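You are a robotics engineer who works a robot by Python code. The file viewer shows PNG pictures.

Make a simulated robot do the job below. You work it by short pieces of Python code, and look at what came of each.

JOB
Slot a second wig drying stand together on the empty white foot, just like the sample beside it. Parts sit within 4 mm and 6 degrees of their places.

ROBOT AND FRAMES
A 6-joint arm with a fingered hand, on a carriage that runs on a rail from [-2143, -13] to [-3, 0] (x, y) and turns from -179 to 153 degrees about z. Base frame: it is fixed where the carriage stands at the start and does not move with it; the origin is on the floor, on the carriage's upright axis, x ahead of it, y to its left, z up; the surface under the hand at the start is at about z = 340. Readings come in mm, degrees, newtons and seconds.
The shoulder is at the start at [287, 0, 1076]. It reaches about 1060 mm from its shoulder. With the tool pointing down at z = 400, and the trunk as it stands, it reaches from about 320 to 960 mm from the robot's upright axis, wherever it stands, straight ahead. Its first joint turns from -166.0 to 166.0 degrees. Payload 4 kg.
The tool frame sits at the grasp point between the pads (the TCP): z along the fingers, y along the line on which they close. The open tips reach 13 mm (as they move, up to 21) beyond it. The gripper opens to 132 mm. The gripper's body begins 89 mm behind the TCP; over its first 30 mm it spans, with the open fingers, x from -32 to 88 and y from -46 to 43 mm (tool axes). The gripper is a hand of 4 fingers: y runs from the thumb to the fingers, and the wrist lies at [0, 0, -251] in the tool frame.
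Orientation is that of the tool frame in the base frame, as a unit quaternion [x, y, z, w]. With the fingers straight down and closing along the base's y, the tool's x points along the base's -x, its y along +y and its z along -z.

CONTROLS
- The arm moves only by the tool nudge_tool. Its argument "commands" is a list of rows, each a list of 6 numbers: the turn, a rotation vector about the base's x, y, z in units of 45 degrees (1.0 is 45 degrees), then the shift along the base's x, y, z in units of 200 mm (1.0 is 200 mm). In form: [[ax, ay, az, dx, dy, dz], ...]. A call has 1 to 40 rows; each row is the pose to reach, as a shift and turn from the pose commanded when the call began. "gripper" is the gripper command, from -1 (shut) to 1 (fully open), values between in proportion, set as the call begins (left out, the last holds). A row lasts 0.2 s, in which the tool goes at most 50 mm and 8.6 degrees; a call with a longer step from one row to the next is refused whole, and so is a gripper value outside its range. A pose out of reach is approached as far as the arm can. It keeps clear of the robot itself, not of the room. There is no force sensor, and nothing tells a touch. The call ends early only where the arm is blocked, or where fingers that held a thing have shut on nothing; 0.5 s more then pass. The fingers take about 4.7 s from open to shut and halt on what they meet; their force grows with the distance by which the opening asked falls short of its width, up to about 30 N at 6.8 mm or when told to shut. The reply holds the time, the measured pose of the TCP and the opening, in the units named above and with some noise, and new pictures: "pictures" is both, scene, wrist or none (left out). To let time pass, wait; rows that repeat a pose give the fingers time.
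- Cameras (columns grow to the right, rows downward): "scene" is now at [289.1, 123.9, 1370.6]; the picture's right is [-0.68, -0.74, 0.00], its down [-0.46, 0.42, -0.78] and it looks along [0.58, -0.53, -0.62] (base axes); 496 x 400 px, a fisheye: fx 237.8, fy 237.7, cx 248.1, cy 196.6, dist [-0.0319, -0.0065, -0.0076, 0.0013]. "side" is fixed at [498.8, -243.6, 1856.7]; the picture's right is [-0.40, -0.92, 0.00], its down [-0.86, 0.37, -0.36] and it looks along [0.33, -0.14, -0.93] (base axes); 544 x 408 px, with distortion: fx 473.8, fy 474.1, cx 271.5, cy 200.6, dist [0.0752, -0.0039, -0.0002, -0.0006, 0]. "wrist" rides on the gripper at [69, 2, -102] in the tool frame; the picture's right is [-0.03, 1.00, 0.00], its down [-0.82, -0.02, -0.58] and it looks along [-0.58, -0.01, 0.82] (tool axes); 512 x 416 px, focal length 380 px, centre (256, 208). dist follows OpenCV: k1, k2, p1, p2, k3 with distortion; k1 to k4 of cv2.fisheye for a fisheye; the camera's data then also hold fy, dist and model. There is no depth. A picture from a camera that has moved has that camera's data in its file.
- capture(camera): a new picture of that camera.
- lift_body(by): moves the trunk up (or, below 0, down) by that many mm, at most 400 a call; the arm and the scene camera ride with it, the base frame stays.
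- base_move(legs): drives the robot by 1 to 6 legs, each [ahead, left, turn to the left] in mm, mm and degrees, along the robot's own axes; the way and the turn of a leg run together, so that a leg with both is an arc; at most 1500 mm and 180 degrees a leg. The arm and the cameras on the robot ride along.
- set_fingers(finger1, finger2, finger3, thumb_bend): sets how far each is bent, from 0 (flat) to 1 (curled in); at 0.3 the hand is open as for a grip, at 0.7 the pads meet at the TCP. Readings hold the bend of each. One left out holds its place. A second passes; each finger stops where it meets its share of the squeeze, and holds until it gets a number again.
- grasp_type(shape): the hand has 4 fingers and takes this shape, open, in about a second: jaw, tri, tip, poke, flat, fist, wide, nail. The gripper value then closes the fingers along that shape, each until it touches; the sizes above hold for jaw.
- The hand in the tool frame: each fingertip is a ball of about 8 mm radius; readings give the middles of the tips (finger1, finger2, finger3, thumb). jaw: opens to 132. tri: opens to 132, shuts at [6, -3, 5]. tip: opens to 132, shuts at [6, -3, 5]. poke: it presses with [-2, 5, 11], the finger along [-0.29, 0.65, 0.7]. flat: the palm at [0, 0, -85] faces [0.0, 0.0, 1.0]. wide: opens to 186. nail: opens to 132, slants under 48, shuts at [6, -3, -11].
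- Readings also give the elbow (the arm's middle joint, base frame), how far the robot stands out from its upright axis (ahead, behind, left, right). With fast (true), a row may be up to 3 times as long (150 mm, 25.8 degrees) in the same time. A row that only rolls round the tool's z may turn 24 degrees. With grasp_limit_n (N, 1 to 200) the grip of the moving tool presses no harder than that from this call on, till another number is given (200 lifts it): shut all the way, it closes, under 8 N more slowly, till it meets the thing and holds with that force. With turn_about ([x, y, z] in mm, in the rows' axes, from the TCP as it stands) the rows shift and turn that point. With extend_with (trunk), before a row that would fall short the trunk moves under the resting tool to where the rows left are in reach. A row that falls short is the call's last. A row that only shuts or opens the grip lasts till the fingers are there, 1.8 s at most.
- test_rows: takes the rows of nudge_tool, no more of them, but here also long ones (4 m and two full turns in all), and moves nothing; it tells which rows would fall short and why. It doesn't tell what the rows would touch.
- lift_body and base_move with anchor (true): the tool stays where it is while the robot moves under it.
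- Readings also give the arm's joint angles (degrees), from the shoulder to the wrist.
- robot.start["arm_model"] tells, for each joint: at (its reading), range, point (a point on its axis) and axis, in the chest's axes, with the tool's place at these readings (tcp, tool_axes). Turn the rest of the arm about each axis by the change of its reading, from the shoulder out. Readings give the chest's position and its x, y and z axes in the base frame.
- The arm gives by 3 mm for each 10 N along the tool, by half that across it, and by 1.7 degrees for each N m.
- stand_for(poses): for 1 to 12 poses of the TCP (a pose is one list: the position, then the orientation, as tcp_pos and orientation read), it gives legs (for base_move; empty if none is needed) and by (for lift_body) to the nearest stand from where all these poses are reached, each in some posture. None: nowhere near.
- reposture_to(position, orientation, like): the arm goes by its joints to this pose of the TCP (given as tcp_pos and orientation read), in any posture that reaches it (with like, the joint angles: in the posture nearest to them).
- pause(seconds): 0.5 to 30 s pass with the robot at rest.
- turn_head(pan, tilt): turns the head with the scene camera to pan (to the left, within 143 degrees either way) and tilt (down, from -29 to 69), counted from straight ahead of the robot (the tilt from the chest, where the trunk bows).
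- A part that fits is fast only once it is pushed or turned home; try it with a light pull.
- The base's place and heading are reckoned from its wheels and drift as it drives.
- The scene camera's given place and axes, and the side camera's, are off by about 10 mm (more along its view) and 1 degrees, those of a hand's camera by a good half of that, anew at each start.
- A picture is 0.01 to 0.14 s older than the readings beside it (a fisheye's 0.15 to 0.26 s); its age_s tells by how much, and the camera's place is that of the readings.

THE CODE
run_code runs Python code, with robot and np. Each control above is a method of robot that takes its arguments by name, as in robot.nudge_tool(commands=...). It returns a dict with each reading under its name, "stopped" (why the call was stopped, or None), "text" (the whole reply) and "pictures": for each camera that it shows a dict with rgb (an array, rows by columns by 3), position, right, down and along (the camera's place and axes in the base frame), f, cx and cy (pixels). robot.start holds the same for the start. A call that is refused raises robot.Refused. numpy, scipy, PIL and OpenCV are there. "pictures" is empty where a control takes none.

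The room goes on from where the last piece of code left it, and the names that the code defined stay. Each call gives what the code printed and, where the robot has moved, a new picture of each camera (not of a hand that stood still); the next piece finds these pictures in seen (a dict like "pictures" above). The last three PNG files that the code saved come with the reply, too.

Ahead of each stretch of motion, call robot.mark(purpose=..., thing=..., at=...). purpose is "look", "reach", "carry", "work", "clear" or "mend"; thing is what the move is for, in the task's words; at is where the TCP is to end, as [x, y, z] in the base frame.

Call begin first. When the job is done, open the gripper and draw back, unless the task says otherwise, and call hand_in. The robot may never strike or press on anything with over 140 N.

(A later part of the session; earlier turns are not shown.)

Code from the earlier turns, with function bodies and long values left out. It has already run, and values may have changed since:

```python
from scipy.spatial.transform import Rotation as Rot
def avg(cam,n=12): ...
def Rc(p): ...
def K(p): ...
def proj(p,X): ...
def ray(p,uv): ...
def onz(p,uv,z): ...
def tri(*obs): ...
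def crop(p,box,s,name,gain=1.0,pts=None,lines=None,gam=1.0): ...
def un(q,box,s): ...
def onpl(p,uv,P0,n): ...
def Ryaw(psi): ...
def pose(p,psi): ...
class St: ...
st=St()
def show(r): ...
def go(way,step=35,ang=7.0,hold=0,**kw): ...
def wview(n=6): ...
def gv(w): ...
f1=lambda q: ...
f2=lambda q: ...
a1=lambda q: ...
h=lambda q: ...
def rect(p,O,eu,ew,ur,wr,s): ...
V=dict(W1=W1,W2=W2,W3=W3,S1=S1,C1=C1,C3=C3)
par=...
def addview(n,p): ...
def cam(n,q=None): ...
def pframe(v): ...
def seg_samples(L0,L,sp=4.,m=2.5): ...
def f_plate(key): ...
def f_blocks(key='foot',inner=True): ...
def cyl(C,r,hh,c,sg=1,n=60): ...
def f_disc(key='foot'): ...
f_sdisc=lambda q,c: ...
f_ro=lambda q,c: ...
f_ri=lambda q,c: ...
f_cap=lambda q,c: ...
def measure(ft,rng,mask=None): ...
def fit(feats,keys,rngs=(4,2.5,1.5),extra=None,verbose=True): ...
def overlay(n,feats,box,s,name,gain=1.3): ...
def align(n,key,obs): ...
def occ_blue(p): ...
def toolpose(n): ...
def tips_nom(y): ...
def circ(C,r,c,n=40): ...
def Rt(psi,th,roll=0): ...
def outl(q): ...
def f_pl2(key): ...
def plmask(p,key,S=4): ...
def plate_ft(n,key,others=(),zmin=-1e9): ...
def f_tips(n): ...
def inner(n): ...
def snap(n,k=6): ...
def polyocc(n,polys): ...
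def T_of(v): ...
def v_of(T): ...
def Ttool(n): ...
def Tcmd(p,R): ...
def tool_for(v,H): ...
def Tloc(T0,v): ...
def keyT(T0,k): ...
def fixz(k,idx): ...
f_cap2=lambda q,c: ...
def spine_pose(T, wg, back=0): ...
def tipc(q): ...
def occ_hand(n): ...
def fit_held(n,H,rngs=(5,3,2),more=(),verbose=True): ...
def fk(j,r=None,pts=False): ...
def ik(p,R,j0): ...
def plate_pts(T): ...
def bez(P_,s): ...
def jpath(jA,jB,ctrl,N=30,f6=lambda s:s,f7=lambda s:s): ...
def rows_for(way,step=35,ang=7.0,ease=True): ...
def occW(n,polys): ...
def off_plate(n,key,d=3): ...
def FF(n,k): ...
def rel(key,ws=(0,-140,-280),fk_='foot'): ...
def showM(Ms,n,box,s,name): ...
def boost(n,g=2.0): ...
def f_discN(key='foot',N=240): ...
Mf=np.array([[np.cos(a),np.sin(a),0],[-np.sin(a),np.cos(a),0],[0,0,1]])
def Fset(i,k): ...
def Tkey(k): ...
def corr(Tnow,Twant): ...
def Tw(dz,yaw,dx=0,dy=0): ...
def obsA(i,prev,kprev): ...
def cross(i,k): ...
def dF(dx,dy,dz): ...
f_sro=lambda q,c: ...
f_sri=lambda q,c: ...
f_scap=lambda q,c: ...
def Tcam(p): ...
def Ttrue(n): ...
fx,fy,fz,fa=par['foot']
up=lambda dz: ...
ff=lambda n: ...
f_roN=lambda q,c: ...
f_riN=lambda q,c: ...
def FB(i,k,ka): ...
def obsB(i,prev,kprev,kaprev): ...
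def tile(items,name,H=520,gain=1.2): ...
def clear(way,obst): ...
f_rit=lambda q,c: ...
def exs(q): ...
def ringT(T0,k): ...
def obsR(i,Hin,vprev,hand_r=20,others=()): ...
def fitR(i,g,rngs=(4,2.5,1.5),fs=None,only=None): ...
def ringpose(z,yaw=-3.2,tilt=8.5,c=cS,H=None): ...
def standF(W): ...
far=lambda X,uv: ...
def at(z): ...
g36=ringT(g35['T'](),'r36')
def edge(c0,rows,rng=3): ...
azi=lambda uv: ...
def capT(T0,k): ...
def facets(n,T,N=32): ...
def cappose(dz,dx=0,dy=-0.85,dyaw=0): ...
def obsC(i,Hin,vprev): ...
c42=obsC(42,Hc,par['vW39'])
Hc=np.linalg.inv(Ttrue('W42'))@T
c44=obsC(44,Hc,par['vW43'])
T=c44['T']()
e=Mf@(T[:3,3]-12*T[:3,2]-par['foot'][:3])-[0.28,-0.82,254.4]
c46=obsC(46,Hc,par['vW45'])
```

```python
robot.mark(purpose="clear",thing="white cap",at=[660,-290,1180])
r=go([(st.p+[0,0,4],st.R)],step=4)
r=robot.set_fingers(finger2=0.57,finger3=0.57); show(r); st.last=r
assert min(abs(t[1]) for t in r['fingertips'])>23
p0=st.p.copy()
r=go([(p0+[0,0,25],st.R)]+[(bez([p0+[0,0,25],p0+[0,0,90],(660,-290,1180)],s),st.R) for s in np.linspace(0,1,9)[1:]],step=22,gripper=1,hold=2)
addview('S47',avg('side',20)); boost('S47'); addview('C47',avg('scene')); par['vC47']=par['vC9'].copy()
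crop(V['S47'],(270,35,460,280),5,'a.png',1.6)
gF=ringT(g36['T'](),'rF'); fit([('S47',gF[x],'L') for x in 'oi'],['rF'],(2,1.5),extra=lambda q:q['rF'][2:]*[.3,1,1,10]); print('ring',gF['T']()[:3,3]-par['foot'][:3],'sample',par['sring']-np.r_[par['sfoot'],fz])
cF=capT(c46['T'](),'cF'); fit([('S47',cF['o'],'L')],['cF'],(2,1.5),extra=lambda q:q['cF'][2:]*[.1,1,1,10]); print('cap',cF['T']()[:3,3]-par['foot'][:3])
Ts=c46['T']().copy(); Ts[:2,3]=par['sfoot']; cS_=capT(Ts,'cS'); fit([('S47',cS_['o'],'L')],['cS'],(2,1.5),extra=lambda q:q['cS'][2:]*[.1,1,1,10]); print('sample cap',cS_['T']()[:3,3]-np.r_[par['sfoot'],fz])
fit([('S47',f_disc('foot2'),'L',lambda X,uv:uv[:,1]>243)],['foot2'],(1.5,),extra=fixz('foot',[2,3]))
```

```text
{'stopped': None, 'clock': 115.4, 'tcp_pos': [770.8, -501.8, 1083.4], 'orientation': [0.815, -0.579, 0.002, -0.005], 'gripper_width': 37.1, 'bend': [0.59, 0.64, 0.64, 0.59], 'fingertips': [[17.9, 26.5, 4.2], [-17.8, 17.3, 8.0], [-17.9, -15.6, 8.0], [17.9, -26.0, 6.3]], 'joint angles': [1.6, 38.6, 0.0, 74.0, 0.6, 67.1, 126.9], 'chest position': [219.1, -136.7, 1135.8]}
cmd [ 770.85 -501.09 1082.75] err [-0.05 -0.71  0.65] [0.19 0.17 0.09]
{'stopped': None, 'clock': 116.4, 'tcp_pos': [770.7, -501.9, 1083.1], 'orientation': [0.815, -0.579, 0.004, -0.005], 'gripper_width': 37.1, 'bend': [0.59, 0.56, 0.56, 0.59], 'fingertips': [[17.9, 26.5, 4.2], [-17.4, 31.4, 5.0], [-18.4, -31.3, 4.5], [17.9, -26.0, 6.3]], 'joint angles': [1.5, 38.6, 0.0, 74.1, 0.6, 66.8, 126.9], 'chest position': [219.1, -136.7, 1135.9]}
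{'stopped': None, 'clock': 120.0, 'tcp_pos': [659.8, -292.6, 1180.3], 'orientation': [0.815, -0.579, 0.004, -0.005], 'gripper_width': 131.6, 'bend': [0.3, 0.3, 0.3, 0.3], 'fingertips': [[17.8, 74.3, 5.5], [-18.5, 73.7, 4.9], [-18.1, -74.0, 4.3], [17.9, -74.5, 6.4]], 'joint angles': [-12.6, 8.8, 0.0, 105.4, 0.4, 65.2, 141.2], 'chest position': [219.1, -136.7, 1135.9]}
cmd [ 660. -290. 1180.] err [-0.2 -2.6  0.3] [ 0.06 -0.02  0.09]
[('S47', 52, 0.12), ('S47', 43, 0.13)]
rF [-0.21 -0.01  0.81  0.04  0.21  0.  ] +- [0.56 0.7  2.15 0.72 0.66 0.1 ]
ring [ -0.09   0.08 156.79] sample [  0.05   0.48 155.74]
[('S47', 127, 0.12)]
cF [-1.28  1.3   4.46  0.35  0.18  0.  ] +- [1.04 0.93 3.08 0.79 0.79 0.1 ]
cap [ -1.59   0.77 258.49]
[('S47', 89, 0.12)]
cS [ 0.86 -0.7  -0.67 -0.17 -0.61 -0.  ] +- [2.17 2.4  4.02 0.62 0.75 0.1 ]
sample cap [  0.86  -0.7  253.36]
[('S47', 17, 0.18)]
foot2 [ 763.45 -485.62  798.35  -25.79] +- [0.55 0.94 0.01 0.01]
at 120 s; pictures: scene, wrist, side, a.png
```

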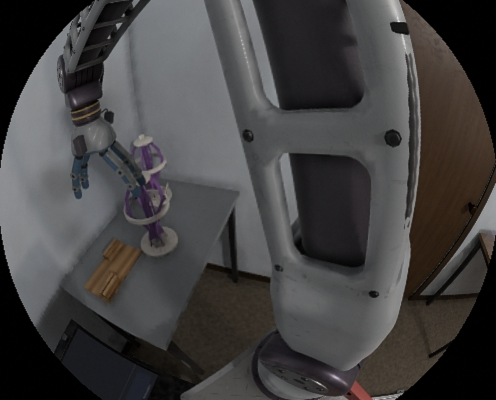

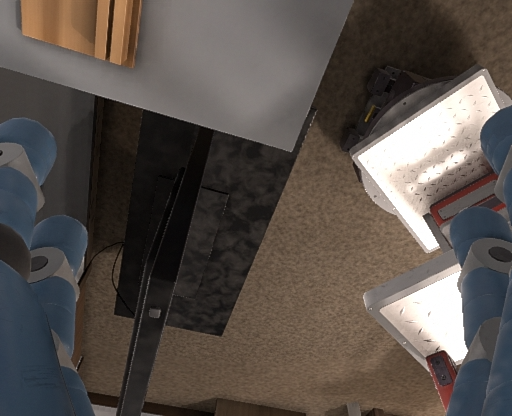

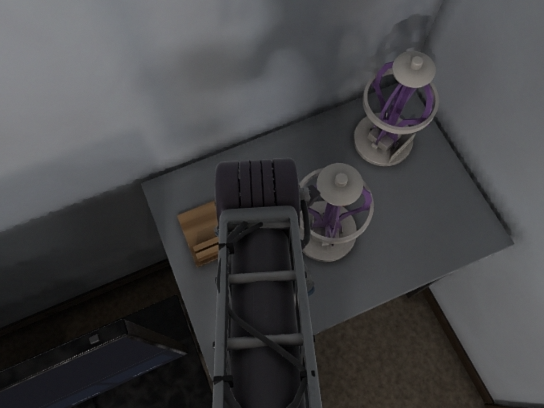

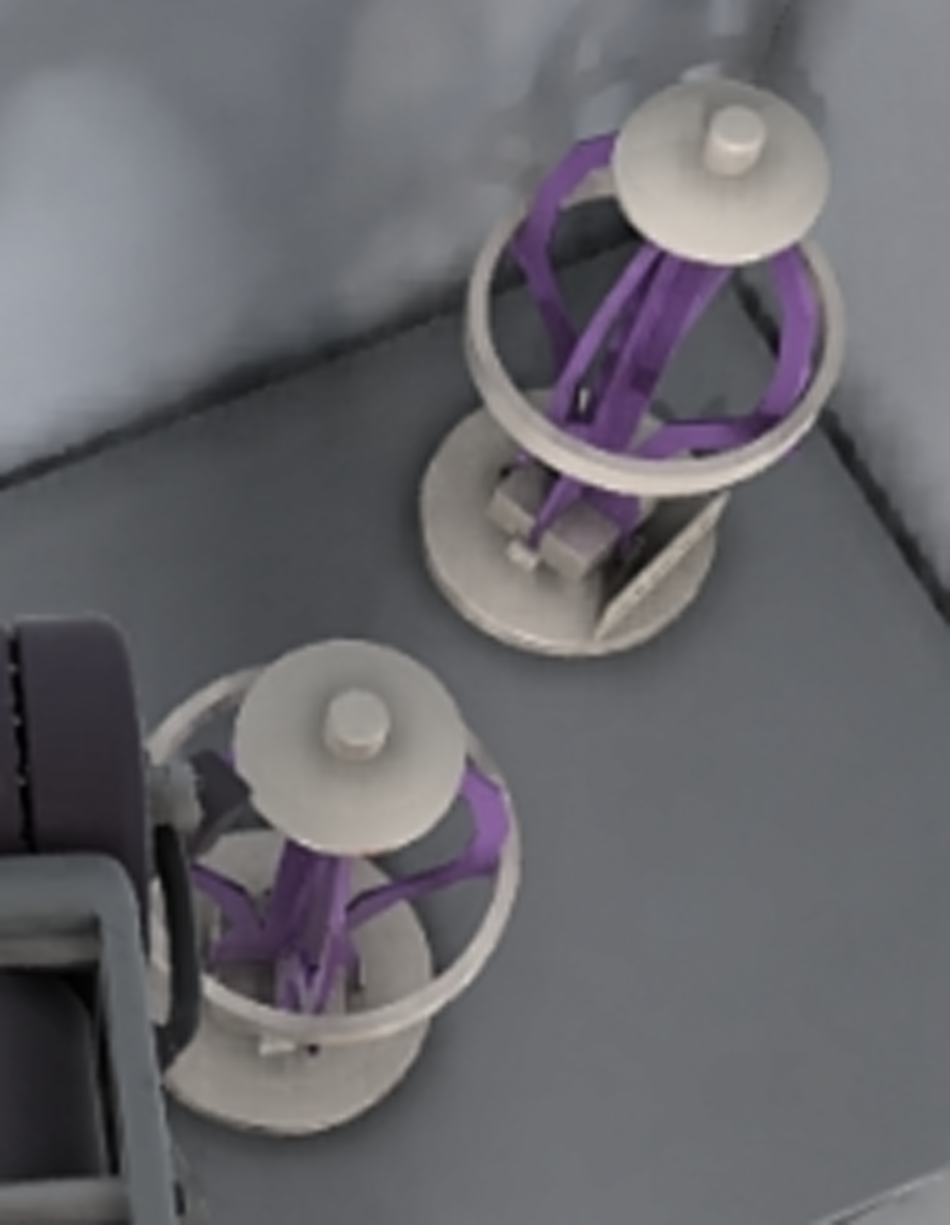

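```python
for c,k,b in((cF,'cF',par['foot'][:3]),(cS_,'cS',np.r_[par['sfoot'],fz])):
    par[k]=np.zeros(6); fit([('S47',c['o'],'L')],[k],(2,1.5),extra=lambda q:q[k][[0,1,3,4,5]]*[5,5,1,1,10],verbose=False); print(k,c['T']()[:3,3]-b)
d=np.abs(V['S47']['rgbf'][45:165,350:445].mean(2)/V['S47']['rgbf'][45:165,350:445].mean()-V['S1']['rgbf'][45:165,350:445].mean(2)/V['S1']['rgbf'][45:165,350:445].mean()); print('sample picture change',d.mean())
```

```text
cF [ -0.3   -0.47 254.55]
cS [  0.06   0.04 254.74]
sample picture change 0.03587941459709543
at 120 s; pictures: none, as the robot has not moved
```

Request:
hand_in()

```text
Handed in.
```

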